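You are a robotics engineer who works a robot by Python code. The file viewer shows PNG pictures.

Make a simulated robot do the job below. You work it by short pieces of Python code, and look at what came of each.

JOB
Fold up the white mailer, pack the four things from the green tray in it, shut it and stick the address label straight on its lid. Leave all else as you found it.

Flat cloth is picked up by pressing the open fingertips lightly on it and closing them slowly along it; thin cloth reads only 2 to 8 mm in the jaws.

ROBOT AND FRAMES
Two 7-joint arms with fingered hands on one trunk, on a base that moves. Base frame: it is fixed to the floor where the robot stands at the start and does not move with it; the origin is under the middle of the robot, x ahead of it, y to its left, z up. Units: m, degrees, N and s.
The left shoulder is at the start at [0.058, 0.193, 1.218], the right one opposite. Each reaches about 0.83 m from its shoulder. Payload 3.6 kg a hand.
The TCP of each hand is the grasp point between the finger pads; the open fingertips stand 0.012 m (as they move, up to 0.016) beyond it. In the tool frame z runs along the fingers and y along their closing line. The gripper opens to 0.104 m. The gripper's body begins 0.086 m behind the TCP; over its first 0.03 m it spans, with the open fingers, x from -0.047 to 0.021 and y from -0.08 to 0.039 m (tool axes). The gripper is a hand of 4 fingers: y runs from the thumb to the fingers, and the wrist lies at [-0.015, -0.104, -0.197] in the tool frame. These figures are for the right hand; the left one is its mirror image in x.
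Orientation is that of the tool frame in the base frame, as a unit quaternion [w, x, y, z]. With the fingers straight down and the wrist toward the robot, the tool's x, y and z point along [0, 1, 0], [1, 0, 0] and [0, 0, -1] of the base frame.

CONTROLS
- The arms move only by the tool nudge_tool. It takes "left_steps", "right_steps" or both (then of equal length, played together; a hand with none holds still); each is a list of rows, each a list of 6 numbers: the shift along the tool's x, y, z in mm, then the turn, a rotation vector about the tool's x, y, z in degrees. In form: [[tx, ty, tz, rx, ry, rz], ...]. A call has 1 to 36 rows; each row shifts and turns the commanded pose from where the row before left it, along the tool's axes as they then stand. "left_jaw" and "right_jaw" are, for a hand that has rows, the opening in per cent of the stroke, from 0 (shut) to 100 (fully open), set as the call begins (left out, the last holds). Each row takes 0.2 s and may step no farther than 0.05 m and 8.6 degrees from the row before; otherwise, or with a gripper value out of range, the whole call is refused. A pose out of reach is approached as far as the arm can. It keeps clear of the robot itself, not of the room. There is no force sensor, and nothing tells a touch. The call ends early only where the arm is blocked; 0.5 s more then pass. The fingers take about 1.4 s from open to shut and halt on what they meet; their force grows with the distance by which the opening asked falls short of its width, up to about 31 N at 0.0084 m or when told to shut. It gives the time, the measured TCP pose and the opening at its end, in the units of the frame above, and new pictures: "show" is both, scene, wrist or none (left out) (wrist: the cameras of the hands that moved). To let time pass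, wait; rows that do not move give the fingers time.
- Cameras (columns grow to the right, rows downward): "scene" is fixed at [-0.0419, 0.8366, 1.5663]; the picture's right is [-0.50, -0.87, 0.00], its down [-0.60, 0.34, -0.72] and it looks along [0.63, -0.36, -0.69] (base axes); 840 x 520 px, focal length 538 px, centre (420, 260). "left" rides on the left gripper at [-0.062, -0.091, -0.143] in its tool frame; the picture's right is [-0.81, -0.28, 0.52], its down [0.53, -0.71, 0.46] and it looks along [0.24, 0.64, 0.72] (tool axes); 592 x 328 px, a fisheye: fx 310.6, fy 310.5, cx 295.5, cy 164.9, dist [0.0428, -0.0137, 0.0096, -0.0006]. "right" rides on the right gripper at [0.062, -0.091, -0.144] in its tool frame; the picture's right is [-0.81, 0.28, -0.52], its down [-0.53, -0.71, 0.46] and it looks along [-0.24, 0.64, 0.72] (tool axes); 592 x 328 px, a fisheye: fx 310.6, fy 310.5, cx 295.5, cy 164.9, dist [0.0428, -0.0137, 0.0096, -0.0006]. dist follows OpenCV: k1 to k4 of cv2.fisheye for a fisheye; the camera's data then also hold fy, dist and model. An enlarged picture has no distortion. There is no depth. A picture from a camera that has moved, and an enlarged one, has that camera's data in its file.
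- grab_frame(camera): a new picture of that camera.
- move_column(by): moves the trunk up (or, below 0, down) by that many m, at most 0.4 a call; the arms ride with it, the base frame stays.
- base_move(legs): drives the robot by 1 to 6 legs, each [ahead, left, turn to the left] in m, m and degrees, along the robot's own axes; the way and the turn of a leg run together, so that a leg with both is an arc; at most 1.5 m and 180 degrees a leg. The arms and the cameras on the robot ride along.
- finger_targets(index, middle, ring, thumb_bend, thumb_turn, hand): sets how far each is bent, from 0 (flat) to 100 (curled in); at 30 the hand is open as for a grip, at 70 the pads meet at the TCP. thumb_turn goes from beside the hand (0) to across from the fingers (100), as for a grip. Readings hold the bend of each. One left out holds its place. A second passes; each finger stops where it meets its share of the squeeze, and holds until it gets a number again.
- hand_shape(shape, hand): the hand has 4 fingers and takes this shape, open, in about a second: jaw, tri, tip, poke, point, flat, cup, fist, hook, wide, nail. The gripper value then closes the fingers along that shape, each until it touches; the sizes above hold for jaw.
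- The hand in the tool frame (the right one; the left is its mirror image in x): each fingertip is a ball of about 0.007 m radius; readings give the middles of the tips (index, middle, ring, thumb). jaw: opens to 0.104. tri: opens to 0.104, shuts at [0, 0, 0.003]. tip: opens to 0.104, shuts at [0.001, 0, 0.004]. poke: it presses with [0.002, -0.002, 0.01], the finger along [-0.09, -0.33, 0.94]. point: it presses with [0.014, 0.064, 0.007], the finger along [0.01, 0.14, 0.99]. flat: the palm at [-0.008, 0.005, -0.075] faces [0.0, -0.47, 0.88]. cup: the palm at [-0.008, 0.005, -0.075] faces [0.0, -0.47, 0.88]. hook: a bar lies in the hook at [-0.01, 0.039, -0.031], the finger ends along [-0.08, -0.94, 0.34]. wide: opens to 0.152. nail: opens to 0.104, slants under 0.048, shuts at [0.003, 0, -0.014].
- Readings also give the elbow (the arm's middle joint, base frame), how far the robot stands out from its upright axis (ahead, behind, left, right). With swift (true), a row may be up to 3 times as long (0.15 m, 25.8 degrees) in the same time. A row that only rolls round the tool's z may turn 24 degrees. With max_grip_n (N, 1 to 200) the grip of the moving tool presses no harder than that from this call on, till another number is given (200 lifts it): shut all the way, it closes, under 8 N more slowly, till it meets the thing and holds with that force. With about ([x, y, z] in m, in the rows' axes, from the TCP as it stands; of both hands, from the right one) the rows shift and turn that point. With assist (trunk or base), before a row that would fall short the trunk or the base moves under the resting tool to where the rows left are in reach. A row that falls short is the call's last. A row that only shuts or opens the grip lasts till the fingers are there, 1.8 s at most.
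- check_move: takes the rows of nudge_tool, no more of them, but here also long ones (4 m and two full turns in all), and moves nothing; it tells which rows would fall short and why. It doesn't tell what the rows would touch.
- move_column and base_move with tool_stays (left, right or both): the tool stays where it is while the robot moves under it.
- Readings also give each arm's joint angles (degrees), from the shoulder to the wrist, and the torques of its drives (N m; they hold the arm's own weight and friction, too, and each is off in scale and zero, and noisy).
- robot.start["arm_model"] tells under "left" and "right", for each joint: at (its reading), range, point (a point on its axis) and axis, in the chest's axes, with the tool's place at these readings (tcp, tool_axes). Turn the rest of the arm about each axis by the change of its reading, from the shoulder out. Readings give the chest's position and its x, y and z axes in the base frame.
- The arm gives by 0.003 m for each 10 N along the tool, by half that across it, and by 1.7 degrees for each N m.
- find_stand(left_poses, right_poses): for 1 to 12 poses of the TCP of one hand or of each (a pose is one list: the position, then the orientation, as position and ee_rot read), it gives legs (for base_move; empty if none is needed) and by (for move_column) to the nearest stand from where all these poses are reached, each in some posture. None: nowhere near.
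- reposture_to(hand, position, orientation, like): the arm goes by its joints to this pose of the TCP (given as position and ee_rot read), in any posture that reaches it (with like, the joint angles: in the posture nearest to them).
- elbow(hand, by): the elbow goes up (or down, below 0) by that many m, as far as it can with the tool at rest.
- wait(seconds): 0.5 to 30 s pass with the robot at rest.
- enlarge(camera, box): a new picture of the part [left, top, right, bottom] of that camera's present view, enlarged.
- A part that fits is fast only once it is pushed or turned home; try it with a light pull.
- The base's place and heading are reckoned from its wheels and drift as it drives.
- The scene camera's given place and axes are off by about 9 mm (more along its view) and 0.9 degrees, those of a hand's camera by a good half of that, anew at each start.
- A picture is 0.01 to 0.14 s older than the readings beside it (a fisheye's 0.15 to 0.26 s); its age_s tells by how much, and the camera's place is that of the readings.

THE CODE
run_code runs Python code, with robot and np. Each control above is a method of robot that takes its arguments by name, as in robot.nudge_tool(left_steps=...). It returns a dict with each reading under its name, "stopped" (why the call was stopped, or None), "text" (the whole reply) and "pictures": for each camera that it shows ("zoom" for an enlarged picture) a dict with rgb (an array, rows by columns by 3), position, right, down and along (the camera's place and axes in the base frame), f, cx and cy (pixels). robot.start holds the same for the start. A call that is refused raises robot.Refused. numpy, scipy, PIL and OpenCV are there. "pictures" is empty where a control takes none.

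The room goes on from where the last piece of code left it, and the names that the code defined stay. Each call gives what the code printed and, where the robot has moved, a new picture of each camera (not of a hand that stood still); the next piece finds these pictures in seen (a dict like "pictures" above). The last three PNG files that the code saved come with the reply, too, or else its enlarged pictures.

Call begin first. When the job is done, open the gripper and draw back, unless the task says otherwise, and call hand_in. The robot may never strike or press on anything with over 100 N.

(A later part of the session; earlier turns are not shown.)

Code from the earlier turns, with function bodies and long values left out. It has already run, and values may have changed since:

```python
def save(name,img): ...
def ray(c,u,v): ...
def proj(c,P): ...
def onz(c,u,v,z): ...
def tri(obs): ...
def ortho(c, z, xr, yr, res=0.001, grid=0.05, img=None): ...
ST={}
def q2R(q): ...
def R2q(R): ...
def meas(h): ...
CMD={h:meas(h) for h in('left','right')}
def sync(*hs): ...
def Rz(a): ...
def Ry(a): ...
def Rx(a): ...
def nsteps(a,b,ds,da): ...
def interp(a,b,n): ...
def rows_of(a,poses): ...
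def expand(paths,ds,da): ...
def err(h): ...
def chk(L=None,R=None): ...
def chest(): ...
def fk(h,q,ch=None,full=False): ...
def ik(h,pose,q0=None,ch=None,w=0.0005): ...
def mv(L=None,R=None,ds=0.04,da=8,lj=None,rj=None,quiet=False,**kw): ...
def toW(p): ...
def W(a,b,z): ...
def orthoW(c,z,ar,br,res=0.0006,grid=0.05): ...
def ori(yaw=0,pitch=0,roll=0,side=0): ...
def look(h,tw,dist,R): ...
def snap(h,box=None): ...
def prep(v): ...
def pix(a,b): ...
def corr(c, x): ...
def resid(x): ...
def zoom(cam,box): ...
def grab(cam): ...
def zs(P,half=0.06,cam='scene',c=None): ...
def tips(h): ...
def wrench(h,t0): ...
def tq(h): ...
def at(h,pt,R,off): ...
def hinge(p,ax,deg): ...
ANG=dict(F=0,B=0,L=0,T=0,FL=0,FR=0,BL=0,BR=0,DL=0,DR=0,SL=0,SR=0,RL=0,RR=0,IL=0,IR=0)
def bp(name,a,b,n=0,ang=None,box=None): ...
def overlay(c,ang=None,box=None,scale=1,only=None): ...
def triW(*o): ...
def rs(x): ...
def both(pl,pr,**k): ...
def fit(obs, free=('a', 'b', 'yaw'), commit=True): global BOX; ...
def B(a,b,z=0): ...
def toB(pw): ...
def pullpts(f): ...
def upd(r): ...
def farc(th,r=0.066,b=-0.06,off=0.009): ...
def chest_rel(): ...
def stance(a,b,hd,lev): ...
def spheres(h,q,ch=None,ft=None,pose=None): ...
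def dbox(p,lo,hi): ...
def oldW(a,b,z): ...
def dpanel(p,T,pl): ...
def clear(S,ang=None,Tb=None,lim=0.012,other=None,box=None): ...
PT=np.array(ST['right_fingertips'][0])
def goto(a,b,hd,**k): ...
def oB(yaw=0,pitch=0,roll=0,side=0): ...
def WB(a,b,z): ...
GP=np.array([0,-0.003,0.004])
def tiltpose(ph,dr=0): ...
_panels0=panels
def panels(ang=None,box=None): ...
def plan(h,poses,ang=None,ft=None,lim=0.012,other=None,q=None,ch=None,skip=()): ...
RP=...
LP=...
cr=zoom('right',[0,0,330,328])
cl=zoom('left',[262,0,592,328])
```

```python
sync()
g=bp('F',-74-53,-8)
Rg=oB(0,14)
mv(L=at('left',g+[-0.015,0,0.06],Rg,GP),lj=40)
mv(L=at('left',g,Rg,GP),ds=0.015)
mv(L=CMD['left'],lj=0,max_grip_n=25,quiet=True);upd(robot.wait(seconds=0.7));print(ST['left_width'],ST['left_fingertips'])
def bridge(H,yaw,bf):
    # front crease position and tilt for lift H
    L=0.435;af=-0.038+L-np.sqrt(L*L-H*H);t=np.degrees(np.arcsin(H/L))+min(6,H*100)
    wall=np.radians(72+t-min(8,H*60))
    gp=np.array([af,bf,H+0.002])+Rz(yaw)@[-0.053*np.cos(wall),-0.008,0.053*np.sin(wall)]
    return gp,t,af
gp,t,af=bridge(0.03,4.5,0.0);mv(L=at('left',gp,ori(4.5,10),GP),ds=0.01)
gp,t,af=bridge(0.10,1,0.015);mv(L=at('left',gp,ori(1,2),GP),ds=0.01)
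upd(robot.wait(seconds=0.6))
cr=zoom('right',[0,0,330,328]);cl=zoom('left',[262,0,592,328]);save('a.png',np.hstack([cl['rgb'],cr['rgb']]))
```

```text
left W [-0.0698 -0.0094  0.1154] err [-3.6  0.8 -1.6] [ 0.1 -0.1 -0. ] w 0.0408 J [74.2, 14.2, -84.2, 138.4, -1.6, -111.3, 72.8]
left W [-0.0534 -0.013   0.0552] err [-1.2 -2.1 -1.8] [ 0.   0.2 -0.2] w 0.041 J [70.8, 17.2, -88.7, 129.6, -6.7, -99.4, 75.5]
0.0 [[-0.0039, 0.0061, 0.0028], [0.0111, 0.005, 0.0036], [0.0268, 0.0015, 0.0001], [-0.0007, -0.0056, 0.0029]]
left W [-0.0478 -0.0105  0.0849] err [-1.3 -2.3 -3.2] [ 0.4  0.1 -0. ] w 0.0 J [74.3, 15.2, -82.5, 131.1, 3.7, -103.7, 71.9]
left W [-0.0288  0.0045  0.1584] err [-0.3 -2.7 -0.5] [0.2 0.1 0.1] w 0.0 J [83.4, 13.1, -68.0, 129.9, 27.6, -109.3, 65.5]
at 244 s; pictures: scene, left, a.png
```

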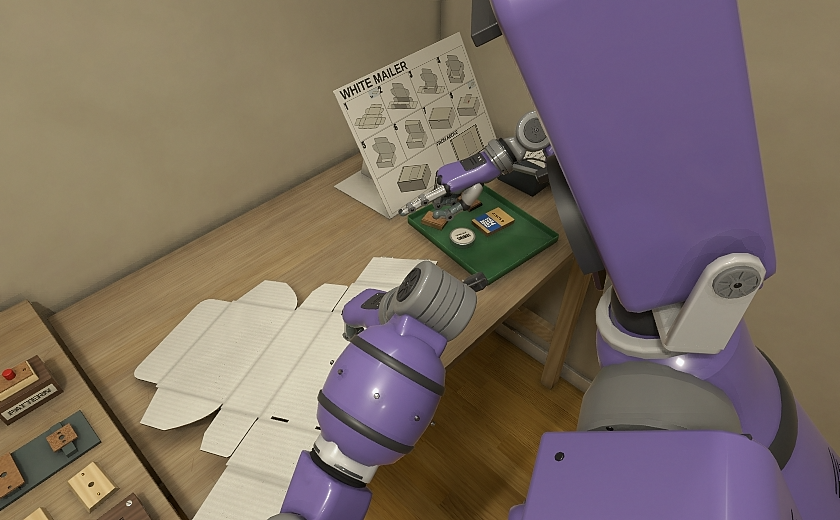

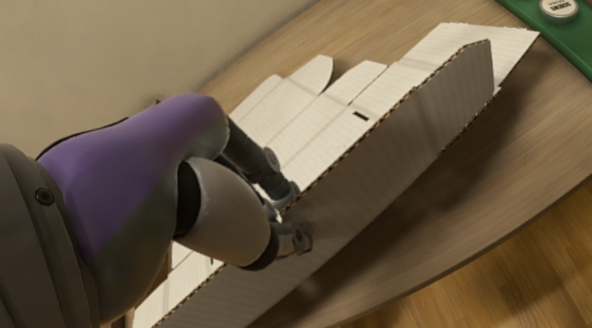

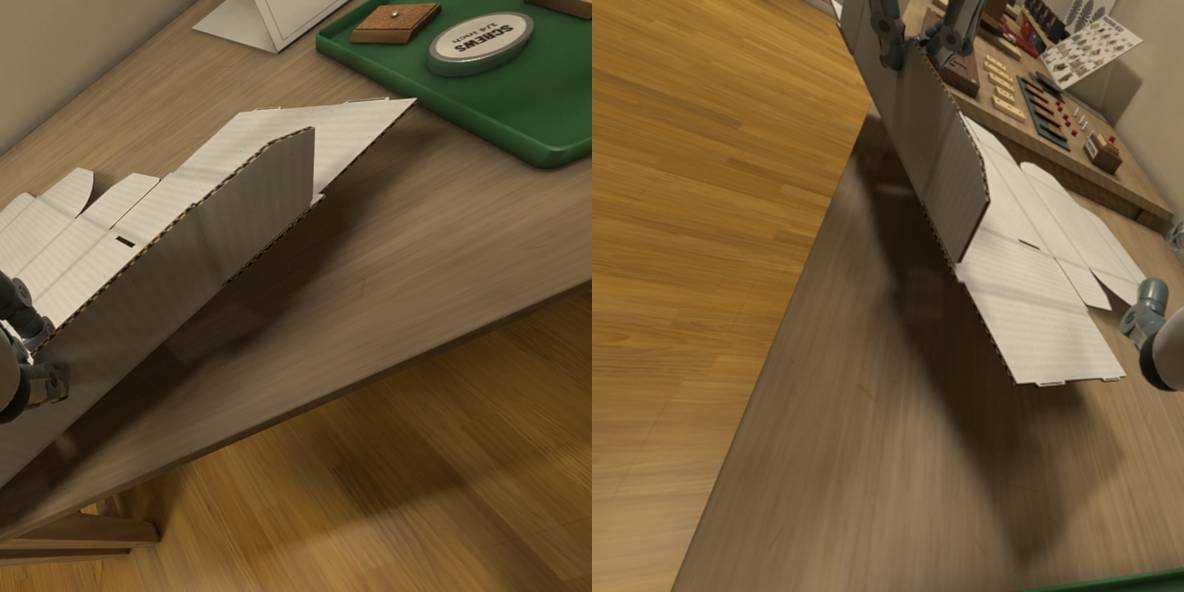

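```python
ANG['z']=0;ANG['roll']=0
def panels(ang=None,box=None):
    A=dict(ANG);A.update(ang or {});P=_panels0(ang,box)
    if A['tilt']==0 and A['z']==0 and A['roll']==0: return P
    T0=P['base'][0];Tz=np.eye(4);Tz[2,3]=A['z']/1000
    M=Tz@T0@hinge((-74,0,0),(0,-1,0),A['tilt'])@hinge((0,0,0),(1,0,0),A['roll'])@np.linalg.inv(T0)
    return {k:(M@T,pl) for k,(T,pl) in P.items()}
cs=grab('scene')
ANG.update(z=100,tilt=-18);BOX=[0.04,0.04,15]
ob=[(cr,'IR',-68,-270.5,426,383),(cr,'IR',68,-270.5,534,376),(cr,'base',39,-109.5,436,243),(cr,'FR',-131,-182.5,397,202),(cl,'IR',-68,-270.5,416,98),(cl,'IR',68,-270.5,240,112),(cl,'base',39,-109.5,125,241),(cl,'FR',-131,-182.5,314,127),(cl,'DR',263,-171,78,168),(cl,'BR',131,-182.5,135,173),(cs,'DL',263,171,141,424),(cs,'BL',131,182.5,202,448),(cs,'base',39,109.5,280,419),(cs,'DR',263,-171,264,280)]
fit(ob,free=('a','b','yaw','z','tilt','roll','F','B','L','SR'))
print(bp('IL',68,270),bp('IL',-68,270),bp('DL',263,171),bp('T',363,80),bp('L',147,-105))
save('a.png',np.hstack([overlay(cl),overlay(cr)]));save('b.png',overlay(cs))
```

```text
fit {'a': 34.4, 'b': 29.9, 'yaw': 18.0, 'z': 96.6, 'tilt': -13.9, 'roll': -0.1, 'F': 76.9, 'B': -2.5, 'L': 4.7, 'SR': 0.3} res [ 9.   0.4  4.5  7.3  9.5 10.2  3.6  7.4  8.9  7.8 17.8  9.1  6.  18. ]
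[0.0115 0.3064 0.0642] [-0.1141  0.2655  0.0968] [0.2223 0.2709 0.0187] [ 0.3436  0.2147 -0.0015] [ 0.1998 -0.0267  0.0427]
at 244 s; pictures: a.png, b.png
```

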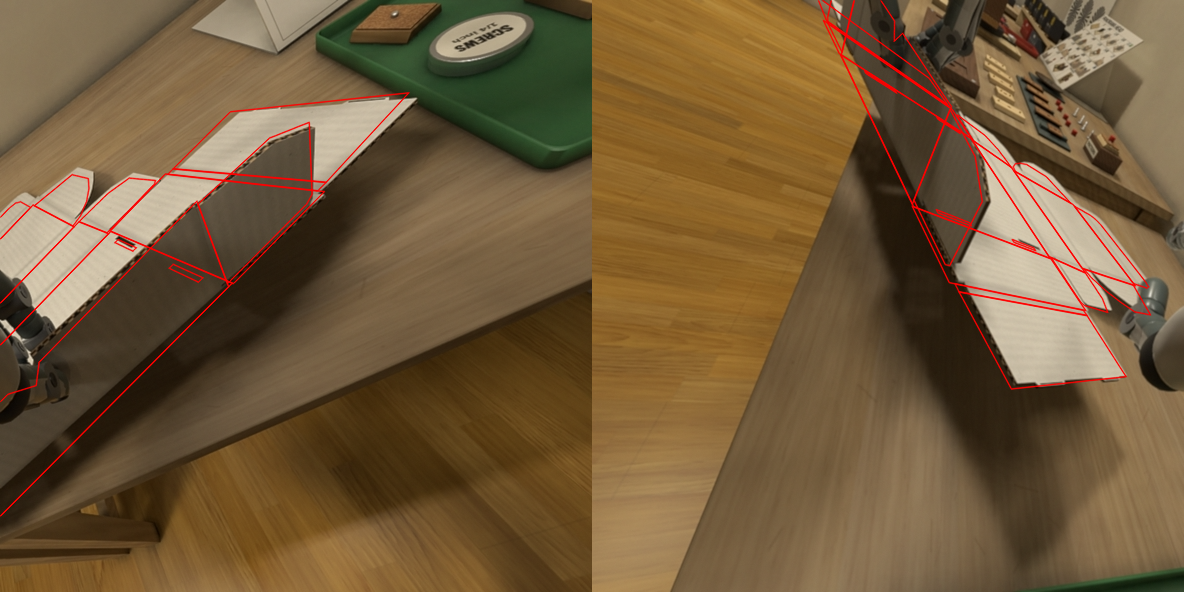

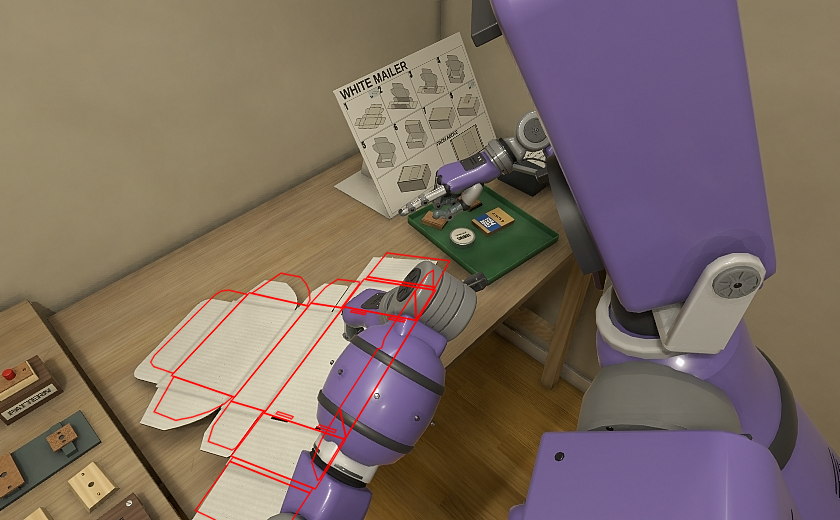

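```python
gp,t,af=bridge(0.10,0,0.012)
mv(L=at('left',gp,ori(-19,2),GP),ds=0.01,da=2.5)
upd(robot.wait(seconds=0.6))
BOX=[af+0.074,0.012,0];ANG.update(z=97,tilt=-17,roll=0,B=3,L=4,SR=0)
cr=zoom('right',[0,0,330,328]);cl=zoom('left',[262,0,592,328]);cs=grab('scene')
save('a.png',np.hstack([overlay(cl),overlay(cr)]))
```

```text
left W [-0.0271  0.002   0.1586] err [ 1.2 -0.7 -0.3] [ 0.2 -0.1 -0.3] w 0.0 J [83.9, 19.2, -65.1, 129.5, 37.8, -94.2, 47.5]
at 247 s; pictures: scene, left, a.png
```

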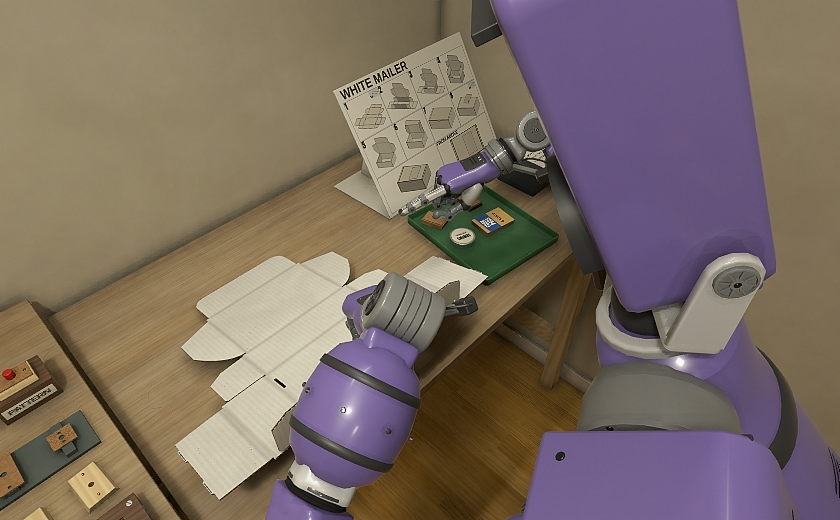

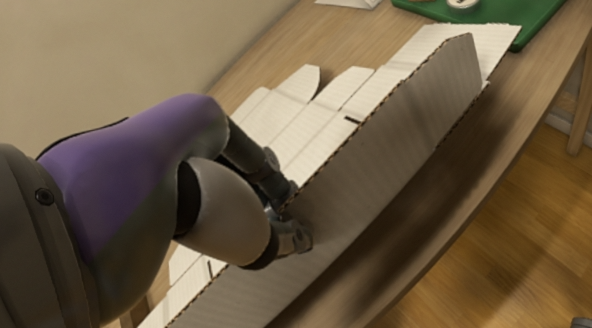

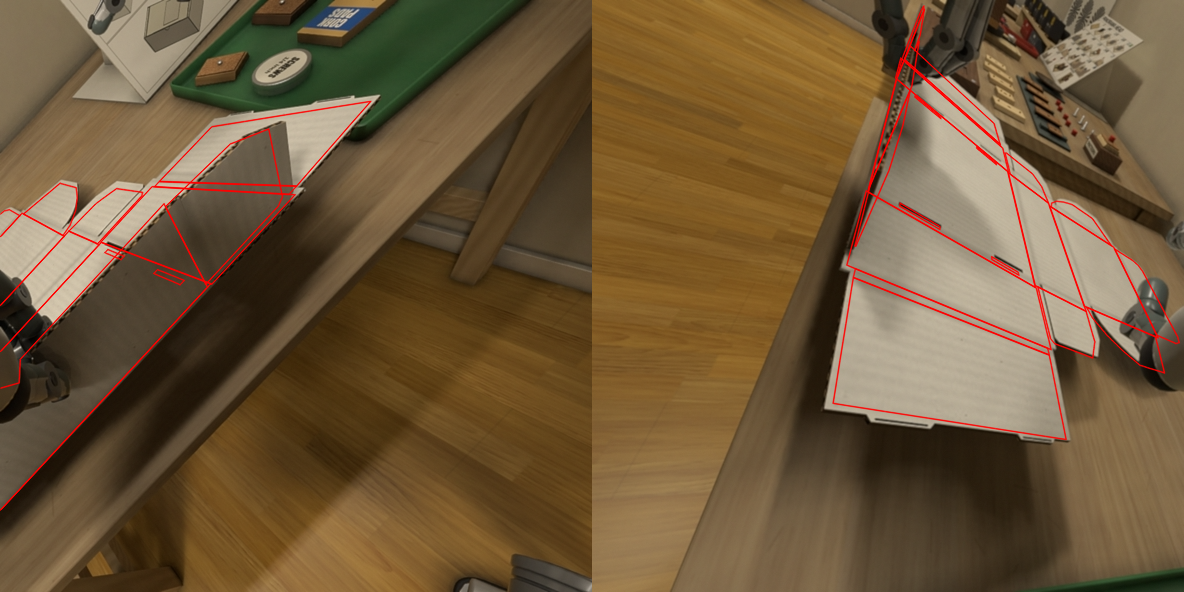

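```python
gp,t,af=bridge(0.22,0,0.012);print(gp,t,af)
Rw=ori(78,28)
way=[at('right',(0.2,-0.22,0.2),ori(70,22),PT),at('right',(0.21,-0.21,0.085),Rw,PT)]
plan('right',way,lim=0.025)
sv=list(BOX);BOX=[af+0.072,0.012,0];A=dict(z=217,tilt=-35,B=4,L=5)
print(bp('B',74,-113,ang=A),bp('L',147,-105,ang=A),bp('T',363,0,ang=A))
plan('right',[way[1],at('right',(0.195,-0.15,0.072),Rw,PT),at('right',(0.19,-0.07,0.066),ori(82,28),PT)],ang=A,lim=0.025)
BOX=sv
plan('left',[at('left',gp,ori(-19,-10),GP)])
```

```text
[0.0313 0.004  0.2741] 36.38096084768479 0.021733428080784156
  r 0 [33, 60, 16, 82, 109, -76, -64]  {}
  r 1 [52, 48, 1, 48, 108, -84, -94]  {'thumb-tray': 19}
[ 0.141  -0.101   0.1341] [ 0.2035 -0.093   0.0965] [0.3977 0.012  0.0018]
  r 0 [52, 47, 3, 48, 106, -85, -94]  {'thumb-tray': 19}
  r 1 [45, 43, 3, 63, 105, -77, -87]  {'idx-BR': 0, 'idxtip-BR': 19}
  r 2 [49, 37, -4, 65, 100, -73, -83]  {'palm-BR': -20, 'idx-BR': -3, 'idx-B': 3, 'mid-BR': 5, 'ring-DR': 5, 'idx-L': 8, 'idx-DR': 10}
  l 0 [104, 5, -54, 102, 60, -106, 39]  {}
at 247 s; pictures: none, as the robot has not moved
```

```python
gp,t,af=bridge(0.26,0,0.012);gp[0]-=0.02;af-=0.02;print(gp,t,af)
sv=list(BOX);BOX=[af+0.072,0.012,0];A=dict(z=257,tilt=-42,B=4,L=5)
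print(bp('B',74,-113,ang=A),bp('L',147,-105,ang=A),bp('T',363,0,ang=A))
for pit,z in((34,0.075),(38,0.08),(42,0.085)):
    plan('right',[at('right',(0.185,-0.21,z+0.02),ori(78,pit),PT),at('right',(0.18,-0.14,z+0.005),ori(80,pit),PT),at('right',(0.178,-0.075,z),ori(84,pit),PT)],ang=A,lim=0.025)
BOX=sv
plan('left',[at('left',gp,ori(-19,-12),GP)])
```

```text
[0.0435 0.004  0.3128] 42.70543141150959 0.02825224015056384
[ 0.1362 -0.101   0.16  ] [ 0.1937 -0.093   0.115 ] [ 0.3749  0.012  -0.0027]
  r 0 [44, 45, 10, 54, 110, -86, -94]  {'thumb-tray': 17}
  r 1 [44, 40, 6, 62, 107, -80, -90]  {'idx-BR': 13}
  r 2 [49, 35, 0, 62, 103, -78, -89]  {'palm-BR': 1, 'ring-DR': 11, 'idx-BR': 12, 'idx-B': 15, 'idx-DR': 17, 'idx-L': 18, 'palm-DR': 21}
  r 0 [45, 44, 11, 51, 112, -88, -97]  {'thumb-tray': 15}
  r 1 [44, 38, 8, 59, 109, -82, -93]  {'idx-BR': 10, 'wrist-tray': 15, 'fore-tray': 20, 'flange-tray': 24, 'cam-tray': 25}
  r 2 [49, 33, 2, 59, 105, -80, -92]  {'palm-BR': 3, 'wrist-tray': 10, 'idx-BR': 11, 'ring-DR': 11, 'idx-B': 13, 'fore-tray': 14, 'idx-DR': 16}
  r 0 [47, 42, 12, 47, 113, -90, -99]  {'thumb-tray': 13, 'wrist-tray': 16}
  r 1 [46, 36, 9, 55, 111, -84, -96]  {'wrist-tray': 1, 'idx-BR': 8, 'fore-tray': 11, 'cam-tray': 14, 'flange-tray': 14, 'idxtip-BR': 21}
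  r 2 [50, 31, 4, 55, 107, -81, -95]  {'wrist-tray': -4, 'fore-tray': 5, 'palm-BR': 6, 'idx-BR': 9, 'ring-DR': 11, 'idx-B': 12, 'idx-L': 15}
  l 0 [110, 2, -52, 93, 64, -109, 36]  {}
at 247 s; pictures: none, as the robot has not moved
```

```python
mv(R=[at('right',(0.19,-0.22,0.2),ori(70,24),PT),at('right',(0.19,-0.215,0.105),ori(78,34),PT)],ds=0.025)
path=[]
for H in(0.14,0.18,0.22,0.26):
    gp,t,af=bridge(H,0,0.012);gp[0]-=0.02*(H-0.1)/0.16
    path.append(at('left',gp,ori(-19,2-12*(H-0.1)/0.16),GP))
mv(L=path,ds=0.015)
af-=0.02;BOX=[af+0.072,0.012,0];ANG.update(z=257,tilt=-42,B=4,L=5)
upd(robot.wait(seconds=0.6))
cr=zoom('right',[0,0,400,328]);cs=grab('scene')
save('a.png',overlay(cr))
```

```text
right W [ 0.1852 -0.2817  0.039 ] err [-1.7 -1.2 -0.2] [ 0.  -0.1  0.3] w 0.0468 J [44.4, 45.4, 11.7, 54.1, 109.3, -87.5, -93.3]
left W [ 0.0459 -0.0005  0.3149] err [-0.  -3.4 -1.3] [ 0.1 -0.  -0.3] w 0.0 J [121.1, 9.0, -66.1, 95.5, 75.8, -94.5, 42.3]
at 253 s; pictures: scene, right, left, a.png
```

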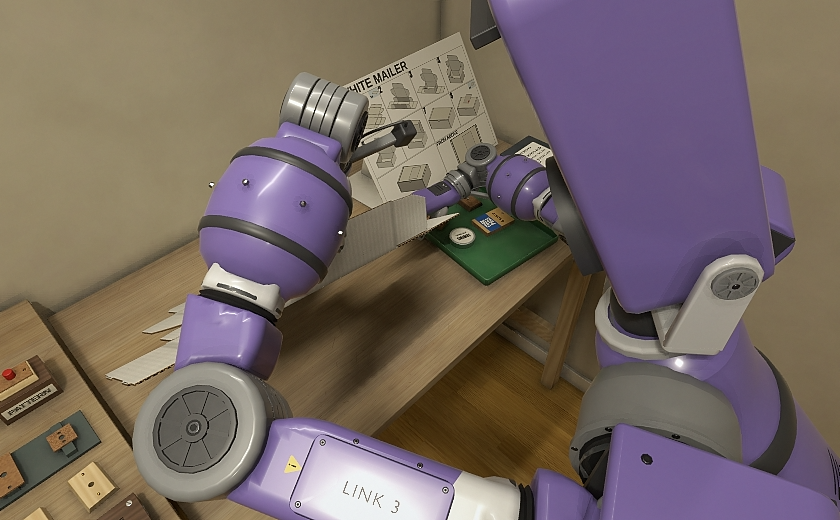

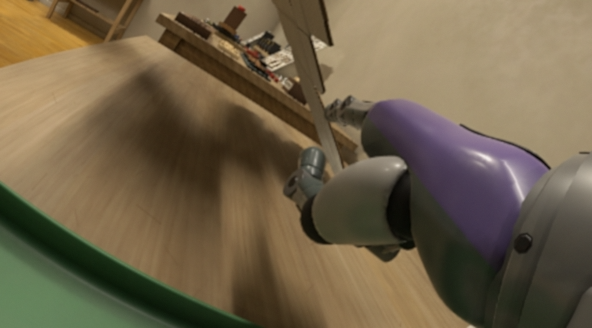

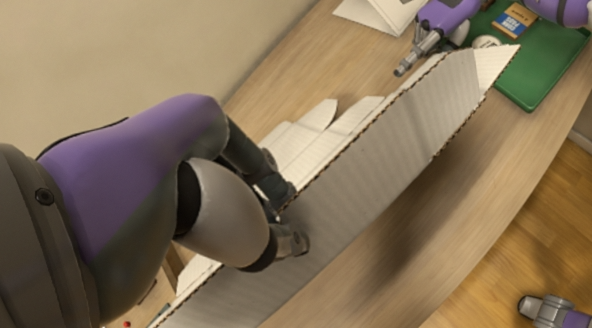

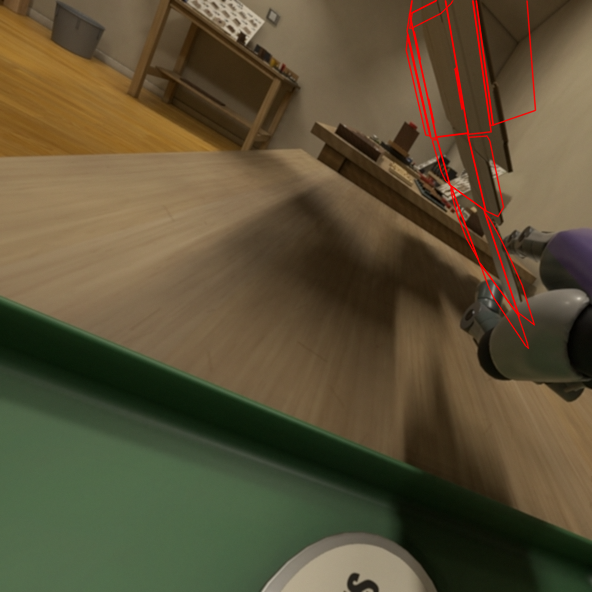

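```python
mv(R=[at('right',(0.183,-0.21,0.093),ori(78,34),PT),at('right',(0.182,-0.14,0.082),ori(80,34),PT),at('right',(0.182,-0.068,0.078),ori(85,34),PT)],ds=0.015)
upd(robot.wait(seconds=0.6));print(tips('right')[0]);t0=tq('right')
cr=zoom('right',[150,0,450,300]);cl=zoom('left',[262,0,592,328]);save('a.png',np.hstack([overlay(cl),overlay(cr)]))
```

```text
right W [ 0.1823 -0.132   0.0124] err [-5.3  0.2  0.2] [-0.2 -0.  -0.1] w 0.0468 J [49.6, 33.3, 1.8, 62.6, 100.8, -79.3, -87.9]
[ 0.177  -0.0662  0.0782]
at 256 s; pictures: scene, right, a.png
```

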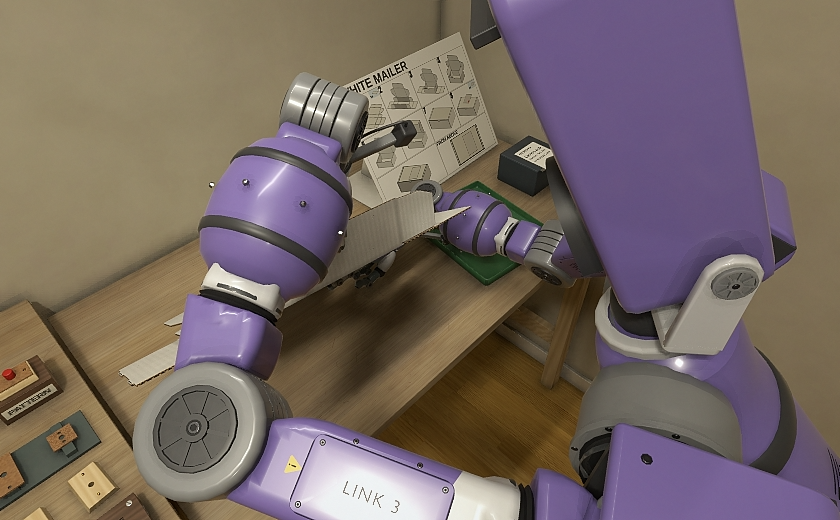

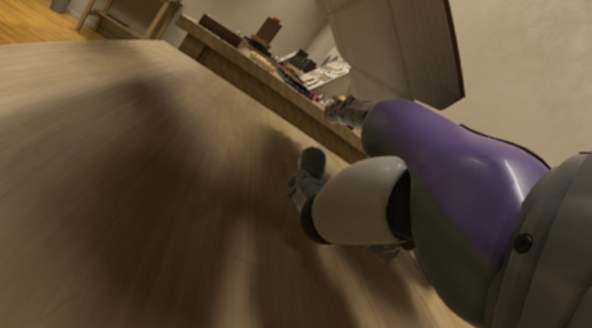

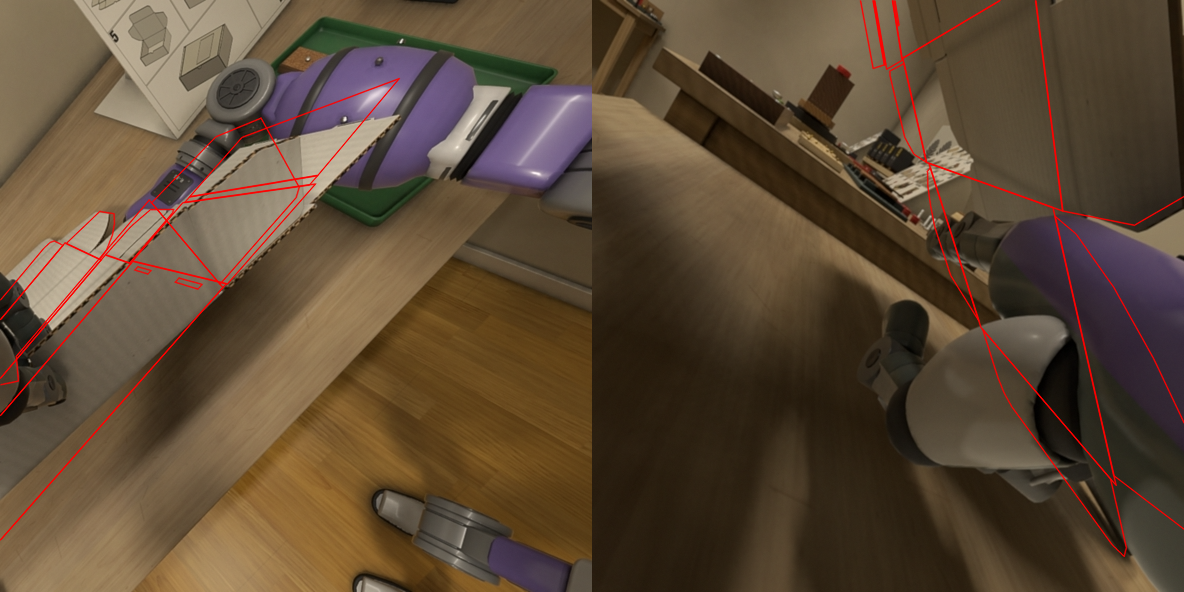

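```python
def seesaw(H,af,t,bf=0.012,F=75):
    wall=np.radians(F+t)
    return np.array([af-0.053*np.cos(wall),bf-0.008,H+0.002+0.053*np.sin(wall)])
path=[at('left',seesaw(H,af,t),ori(-19,p),GP) for H,af,t,p in[(0.22,0.0,33,-7),(0.17,-0.025,23,-2),(0.12,-0.04,9,5),(0.07,-0.042,-4,11)]]
mv(L=path,ds=0.012)
upd(robot.wait(seconds=0.6))
BOX=[-0.042+0.074,0.012,0];ANG.update(z=68,tilt=4,B=0,L=-5)
cr=zoom('right',[100,0,450,328]);cl=zoom('left',[262,0,592,328]);save('a.png',np.hstack([overlay(cl),overlay(cr)]))
```

```text
left W [-0.0571  0.0016  0.1252] err [ 0.6 -1.5 -1.4] [-0.1  0.3 -0.5] w 0.0 J [92.2, 30.0, -86.9, 139.3, 24.0, -79.5, 65.6]
at 261 s; pictures: scene, right, left, a.png
```

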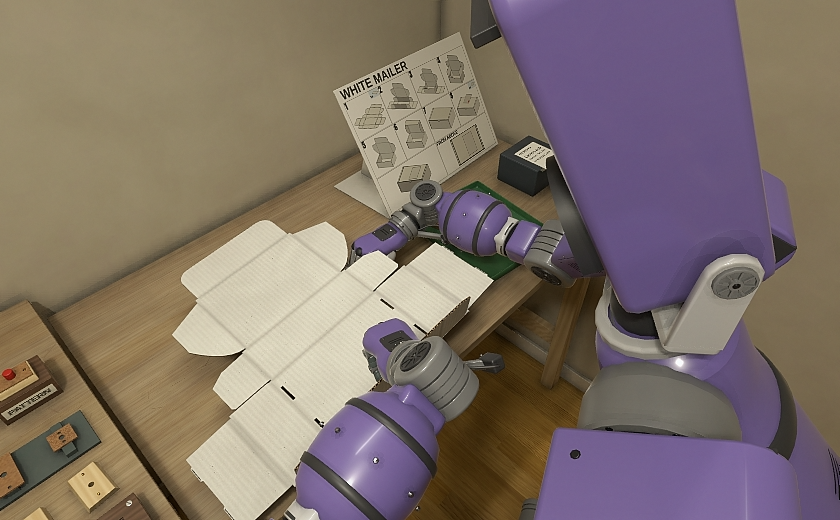

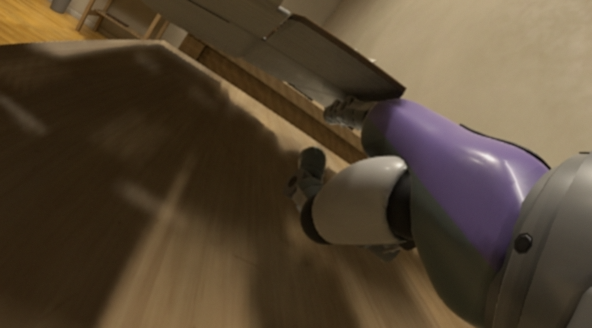

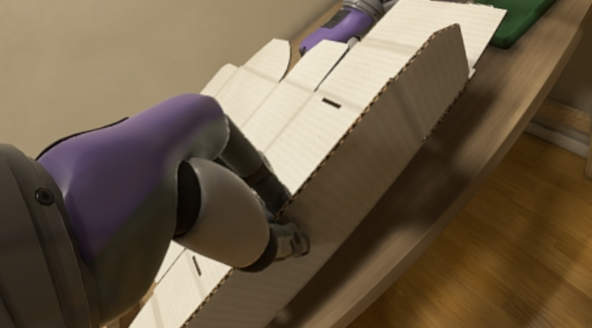

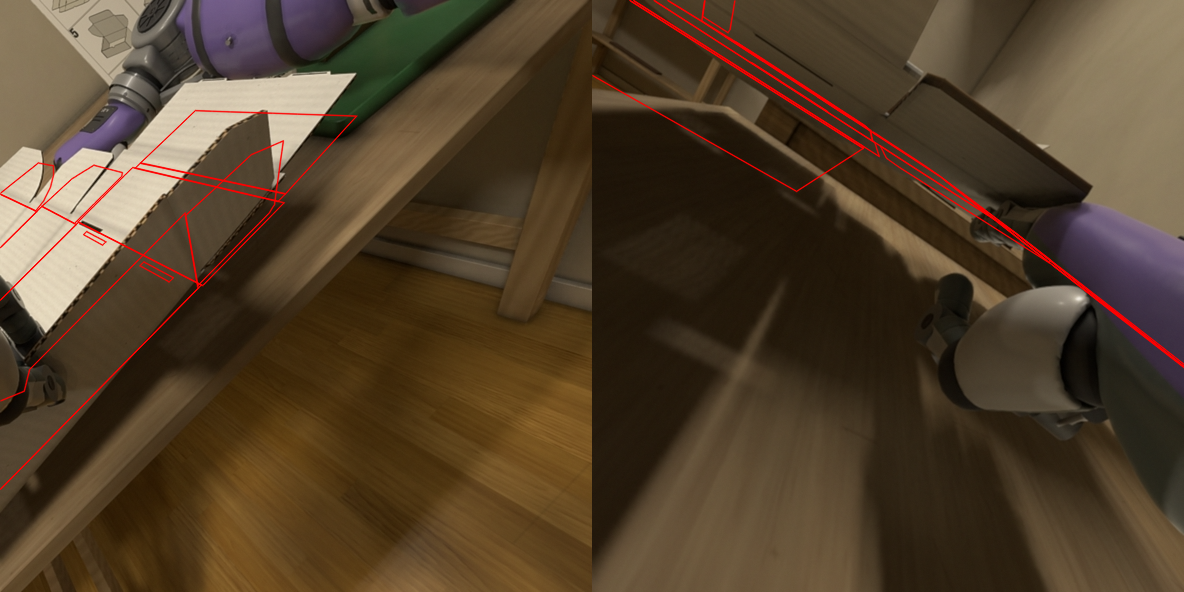

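```python
t0L=tq('left')
mv(L=[at('left',seesaw(0.03,-0.04,-14,F=80),ori(-19,16),GP),at('left',seesaw(0.006,-0.038,-20,F=80),ori(-19,19),GP)],ds=0.008);print(wrench('left',t0L))
mv(L=at('left',seesaw(0.002,-0.038,-20,F=80),ori(-19,19),GP),ds=0.008);print(wrench('left',t0L))
mv(L=CMD['left'],lj=45,quiet=True);upd(robot.wait(seconds=1))
p,Rr=CMD['left'];mv(L=(p-Rr[:,2]*0.06+[0,0,0.03],Rr),ds=0.015)
upd(robot.wait(seconds=0.6))
BOX=[-0.038+0.074,0.012,0];ANG.update(z=0,tilt=22,B=0,L=-5,F=78)
cr=zoom('right',[0,0,400,328]);cl=zoom('left',[262,0,592,328]);save('a.png',np.hstack([overlay(cl),overlay(cr)]))
```

```text
left W [-0.0637  0.003   0.0585] err [-0.5 -0.7 -0.2] [ 0.2 -0.1 -0.2] w 0.0 J [79.6, 35.1, -95.3, 136.2, -2.8, -68.2, 68.5]
[ 3.8013 -1.4019 -0.7771]
left W [-0.0645  0.0046  0.0549] err [-1.7  0.6  0.2] [ 0.2 -0.1 -0.4] w 0.0 J [79.1, 35.2, -95.5, 135.6, -3.4, -67.5, 68.5]
[ 4.2955 -1.7637 -1.5412]
STOPPED None
left err [  7.2121   0.1904 -32.2892] [-0.0642  0.1161 -0.2628] [85.1, 35.6, -92.5, 143.9, 4.8, -75.1, 68.3]
Traceback (most recent call last):
  File "code56", line 6, in <module>
    p,Rr=CMD['left'];mv(L=(p-Rr[:,2]*0.06+[0,0,0.03],Rr),ds=0.015)
                     ~~^^^^^^^^^^^^^^^^^^^^^^^^^^^^^^^^^^^^^^^^^^^
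  File "code9", line 21, in mv
    sync(*seq); raise RuntimeError('stopped')
                ^^^^^^^^^^^^^^^^^^^^^^^^^^^^^
RuntimeError: stopped
at 268 s; pictures: scene, left
```

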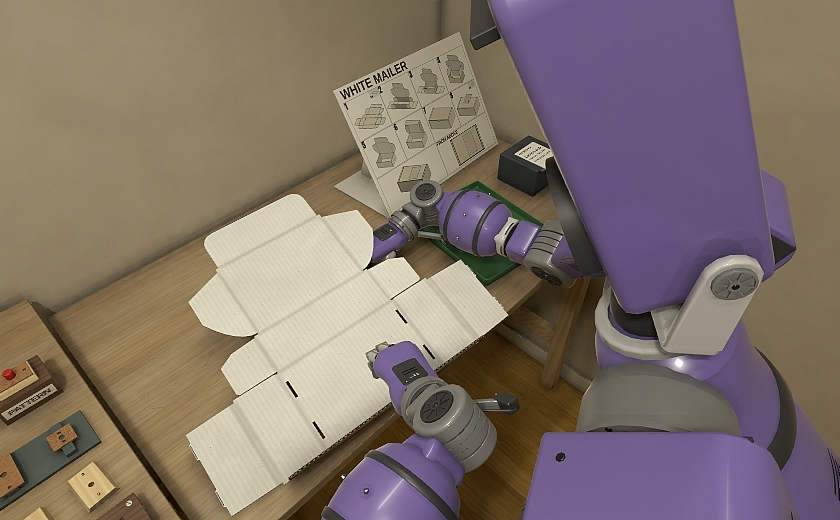

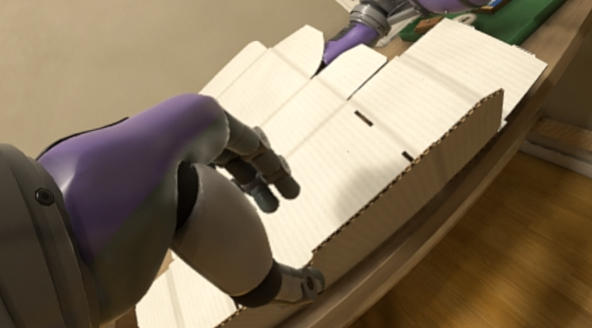

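```python
BOX=[-0.038+0.074,0.012,0];ANG.update(z=0,tilt=22,B=0,L=-5,F=78)
print(toW(meas('left')[0]),tips('left'))
cr=zoom('right',[0,0,400,328]);cl=zoom('left',[262,0,592,328]);cs=zoom('scene',[170,180,520,520]);save('a.png',np.hstack([overlay(cl),overlay(cr)]));save('b.png',overlay(cs))
```

```text
[-0.0746  0.0078  0.1091] [[-0.0475 -0.0076  0.1159]
 [-0.0438  0.0077  0.1153]
 [-0.0379  0.0238  0.1192]
 [-0.1023  0.0173  0.0958]]
at 268 s; pictures: a.png, b.png
```

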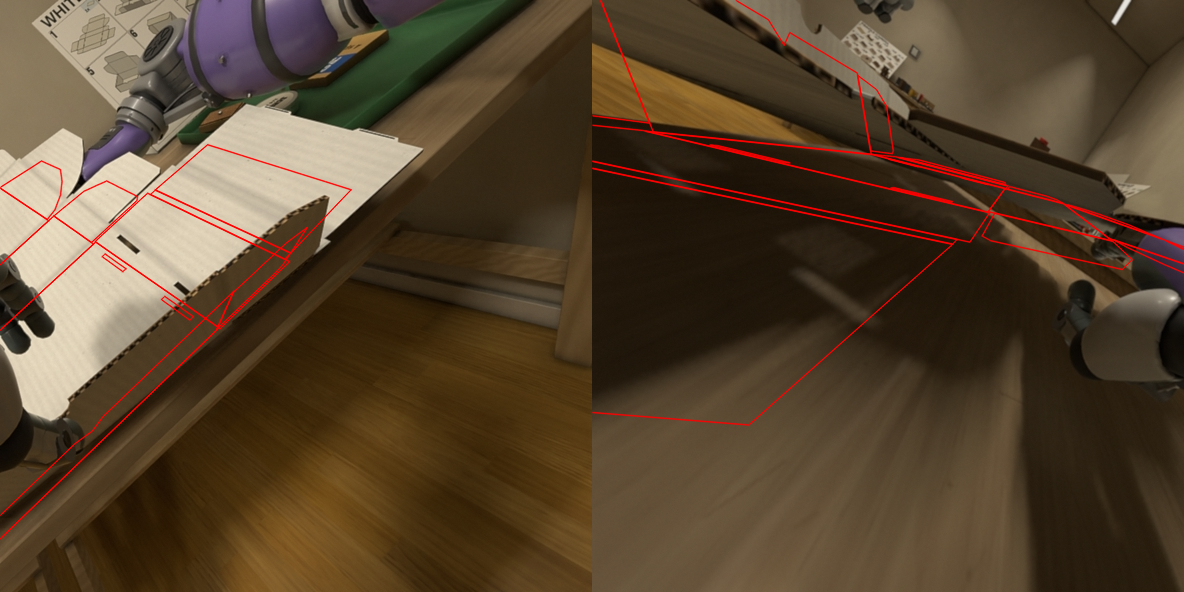

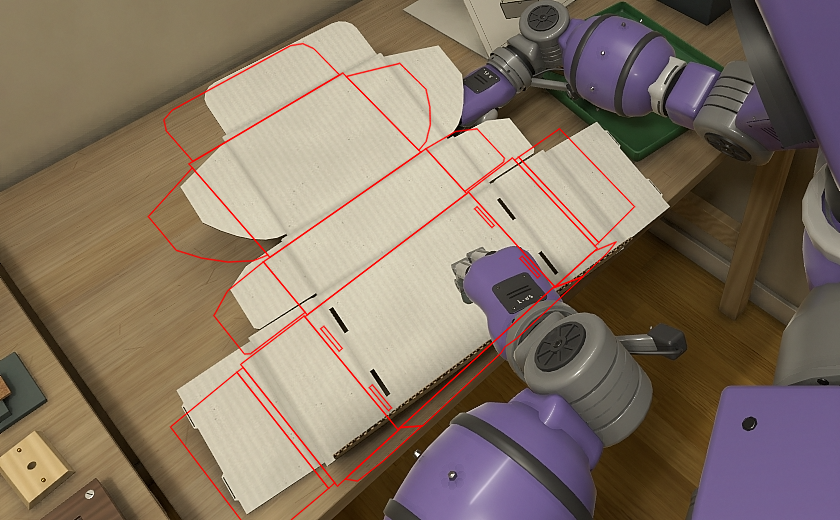

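```python
ob=[(cs,'base',39,109.5,339,320),(cs,'base',-39,109.5,380,382),(cs,'base',39,-109.5,506,208),(cs,'base',-39,-109.5,548,262),(cs,'IL',68,270.5,178,391),(cs,'IL',-68,270.5,246,513),(cs,'IR',68,-270.5,599,123),(cs,'IR',-68,-270.5,669,206),(cs,'DL',263,171,181,185),(cs,'DR',263,-171,441,46),(cs,'BL',131,182.5,229,292),(cs,'BR',131,-182.5,511,119),(cs,'L',292.5,-105,380,55),
(cl,'base',39,-109.5,128,244),(cl,'IR',68,-270.5,246,104),(cl,'IR',-68,-270.5,423,149),(cl,'FR',-131,-182.5,327,197),(cl,'DR',263,-171,64,129),(cl,'BR',131,-182.5,129,152)]
fit(ob,free=('a','b','yaw','z','tilt','roll','F','B','L','SR','SL','BR','DR'))
print(tips('right')[0],toB(tips('right')[0]),toB(toW(cr['position'])))
print(clear(spheres('right',ST['right_joint angles'])))
```

```text
fit {'a': 30.5, 'b': -1.0, 'yaw': -7.3, 'z': 12.5, 'tilt': 18.8, 'roll': -4.6, 'F': 85.2, 'B': -4.1, 'L': 6.5, 'SR': 0.4, 'SL': 0.3, 'BR': 5.1, 'DR': 0.6} res [0.8 0.9 2.1 2.  0.7 1.2 3.3 2.5 2.  2.4 2.6 2.6 1.6 1.4 1.7 0.4 1.2 1.6 1. ]
[ 0.1766 -0.0675  0.0751] [ 0.1534 -0.0473  0.0751] [ 0.1056 -0.2699  0.0851]
{'palm-DR': -22, 'idx-L': -8, 'idx-DR': -3, 'idxtip-L': 6, 'mid-DR': 6, 'mid-L': 7, 'idx-B': 9, 'idxtip-B': 11}
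at 268 s; pictures: none, as the robot has not moved
```

```python
FT=np.array([0.003,0.0585,0.003])
Rh=oB(-8,3)
JAWL=[[-0.0056,0.058,0.003],[0.0105,0.0583,0.0034],[0.0279,0.0596,-0.0002],[0.0003,-0.0592,0.0018]]
ps=[at('left',B(-0.012,0.0,0.11),Rh,FT),at('left',B(-0.012,0,0.05),Rh,FT),at('left',B(-0.012,0,0.011),Rh,FT)]
plan('left',ps,ang=[None,None,dict(z=0,tilt=0,roll=0,B=45)],ft=JAWL)
mv(L=ps[0],lj=100,ds=0.015,max_grip_n=200)
mv(L=ps[1],ds=0.015);t0L=tq('left');t0=tq('right')
for z in(0.04,0.03,0.022,0.016,0.011):
    mv(L=at('left',B(-0.012,0,z),Rh,FT),ds=0.006,quiet=True);print(z,tips('left')[:2,2],wrench('left',t0L),wrench('right',t0))
ANG.update(z=0,tilt=0,roll=0,B=45,L=0,BR=0,SR=0,SL=0,DR=0)
upd(robot.wait(seconds=0.6))
cl=zoom('left',[262,0,592,328]);cs=zoom('scene',[170,180,520,520]);save('a.png',np.hstack([overlay(cl)[:520],overlay(cs)]))
```

```text
l 0 [94, 27, -86, 131, 33, -81, 65]  {}
  l 1 [88, 28, -91, 126, 24, -75, 65]  {'idxtip-base': 5, 'midtip-base': 5, 'ringtip-base': 9}
  l 2 [85, 28, -94, 122, 19, -70, 65]  {'midtip-base': 0, 'idxtip-base': 1, 'midtip-table': 4, 'ringtip-base': 4, 'idxtip-table': 4, 'ringtip-table': 7}
left W [-0.0376  0.0123  0.1079] err [ 1.3 -0.4 -2. ] [0.3 0.2 0.2] w 0.0967 J [93.6, 26.5, -85.1, 131.1, 32.8, -82.1, 64.3]
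left W [-0.039   0.0104  0.0475] err [ 0.5 -2.7 -2.4] [0.3 0.  0.1] w 0.097 J [87.4, 27.2, -90.7, 126.3, 23.2, -75.5, 64.4]
0.04 [0.0379 0.0375] [ 1.5112 -0.8915  0.2781] [ 0.1415 -0.5496 -0.2419]
0.03 [0.0324 0.0316] [2.3668 0.0556 6.3161] [ 0.6938 -0.5732 -2.8889]
0.022 [0.0273 0.0279] [ 2.8292  0.5053 10.5426] [ 1.0626 -1.0363 -3.9302]
0.016 [0.0217 0.0211] [ 3.3     0.6247 10.8632] [ 1.1736 -0.7522 -3.2625]
0.011 [0.0161 0.0156] [ 4.3515 -1.318   8.1301] [ 1.0617 -0.5781 -2.5172]
at 278 s; pictures: scene, left, a.png
```

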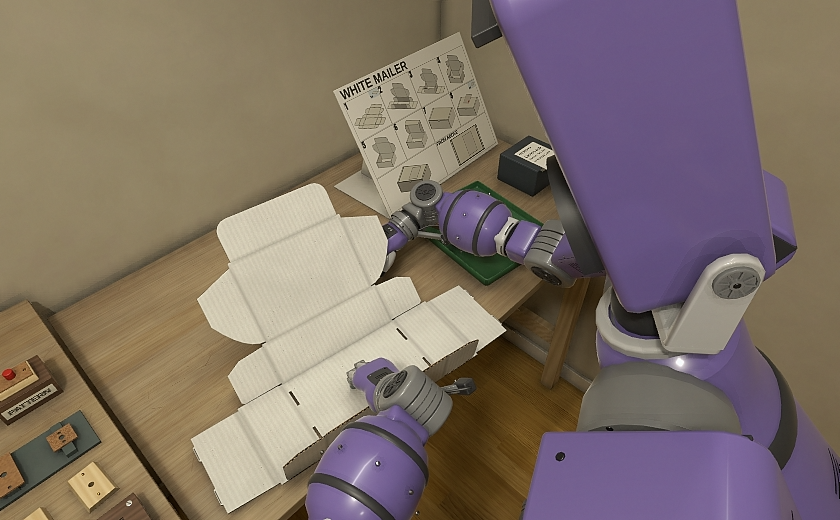

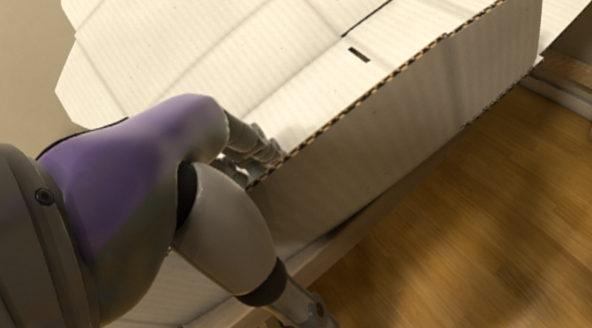

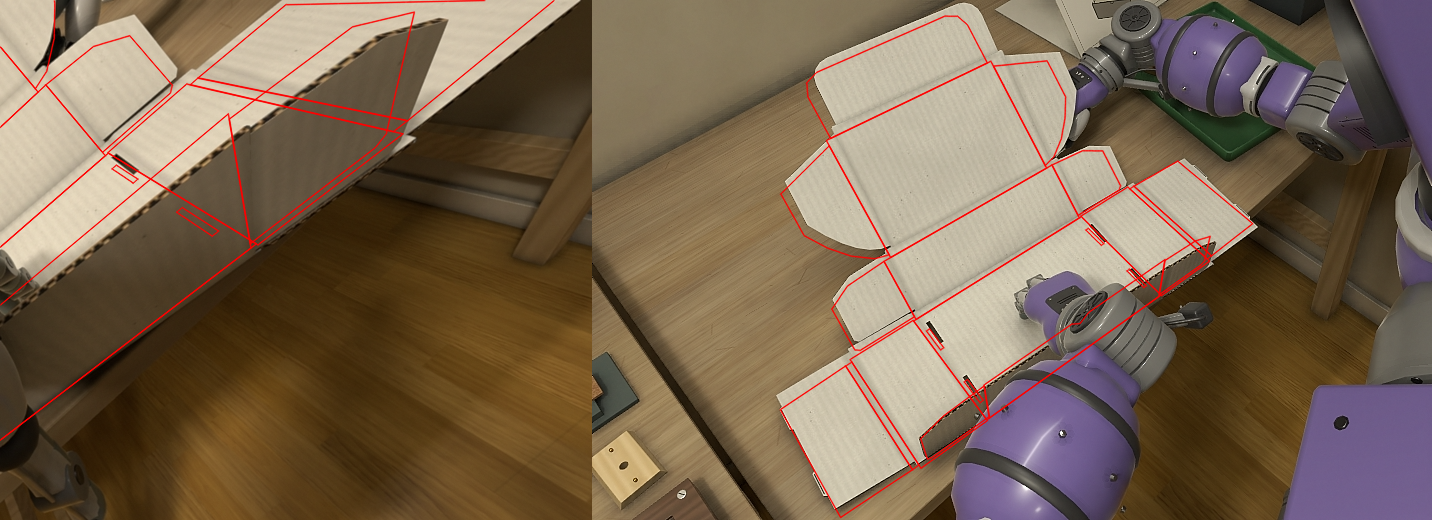

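```python
mv(L=at('left',B(-0.012,0,0.004),Rh,FT),ds=0.004,quiet=True);print(tips('left')[:2,2],wrench('left',t0L))
upd(robot.wait(seconds=0.5))
cl=zoom('left',[262,0,592,328]);cs=zoom('scene',[170,180,520,520])
save('a.png',np.hstack([overlay(cl)[:520],overlay(cs)]))
def barc(th,r,b=-0.075,off=0.009):
    t=np.radians(th);return B(0.074+r*np.cos(t)+off*np.sin(t),b,0.002+r*np.sin(t)-off*np.cos(t))
SW=[(60,0.095,95,34,0),(75,0.082,98,33,0),(90,0.075,100,32,0),(105,0.073,100,30,-10),(118,0.075,100,28,-20),(130,0.078,100,26,-28)]
OL=spheres('left',ST['left_joint angles'])
plan('right',[at('right',barc(th,r),oB(y,p,0,sd),PT) for th,r,y,p,sd in SW],ang=[dict(B=x[0]) for x in SW],lim=0.02,other=OL,skip=('idx-','idxtip-'))
for th in(100,115,130): print(th,clear(OL,dict(B=th,L=5),lim=0.02))
```

```text
[0.01   0.0107] [ 1.3326 -0.5873 12.0387]
  r 0 [45, 36, 4, 66, 103, -83, -89]  {'palm-DR': -9, 'thumbtip-BR': 12, 'thumbtip-DR': 17, 'thumb-BR': 17, 'mid-DR': 18, 'thumbtip-B': 19}
  r 1 [42, 36, 4, 71, 104, -84, -88]  {'palm-DR': 4, 'thumbtip-BR': 8, 'thumb-BR': 13, 'thumbtip-B': 16}
  r 2 [39, 37, 4, 75, 104, -84, -86]  {'thumbtip-BR': 4, 'thumb-BR': 8, 'thumbtip-B': 14, 'palm-DR': 16}
  r 3 [32, 37, 8, 86, 102, -78, -91]  {'thumbtip-BR': 1, 'thumb-BR': 5, 'thumbtip-B': 13, 'palm-DR': 20}
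  r 4 [25, 36, 11, 95, 99, -73, -96]  {'thumbtip-BR': 0, 'thumb-BR': 3, 'thumbtip-B': 12, 'palm-DR': 20}
  r 5 [19, 34, 14, 102, 96, -69, -101]  {'thumbtip-BR': -2, 'thumb-BR': 0, 'thumbtip-B': 12}
100 {'idxtip-base': -1, 'midtip-base': 0, 'idxtip-table': 3, 'midtip-table': 3, 'ringtip-base': 3, 'ringtip-table': 7, 'palm-F': 15, 'mid-base': 16, 'idx-base': 16, 'mid-table': 19, 'idx-table': 19, 'ring-base': 19}
115 {'idxtip-base': -1, 'midtip-base': 0, 'idxtip-table': 3, 'midtip-table': 3, 'ringtip-base': 3, 'ringtip-table': 7, 'palm-F': 15, 'mid-base': 16, 'idx-base': 16, 'mid-table': 19, 'idx-table': 19, 'ring-base': 19}
130 {'palm-L': -1, 'idxtip-base': -1, 'midtip-base': 0, 'idxtip-table': 3, 'midtip-table': 3, 'ringtip-base': 3, 'wrist-T': 4, 'ringtip-table': 7, 'ring-L': 14, 'palm-F': 15, 'mid-base': 16, 'idx-base': 16, 'mid-L': 17, 'idx-L': 17, 'flange-T': 18, 'mid-table': 19, 'idx-table': 19, 'ring-base': 19}
at 282 s; pictures: scene, left, a.png
```

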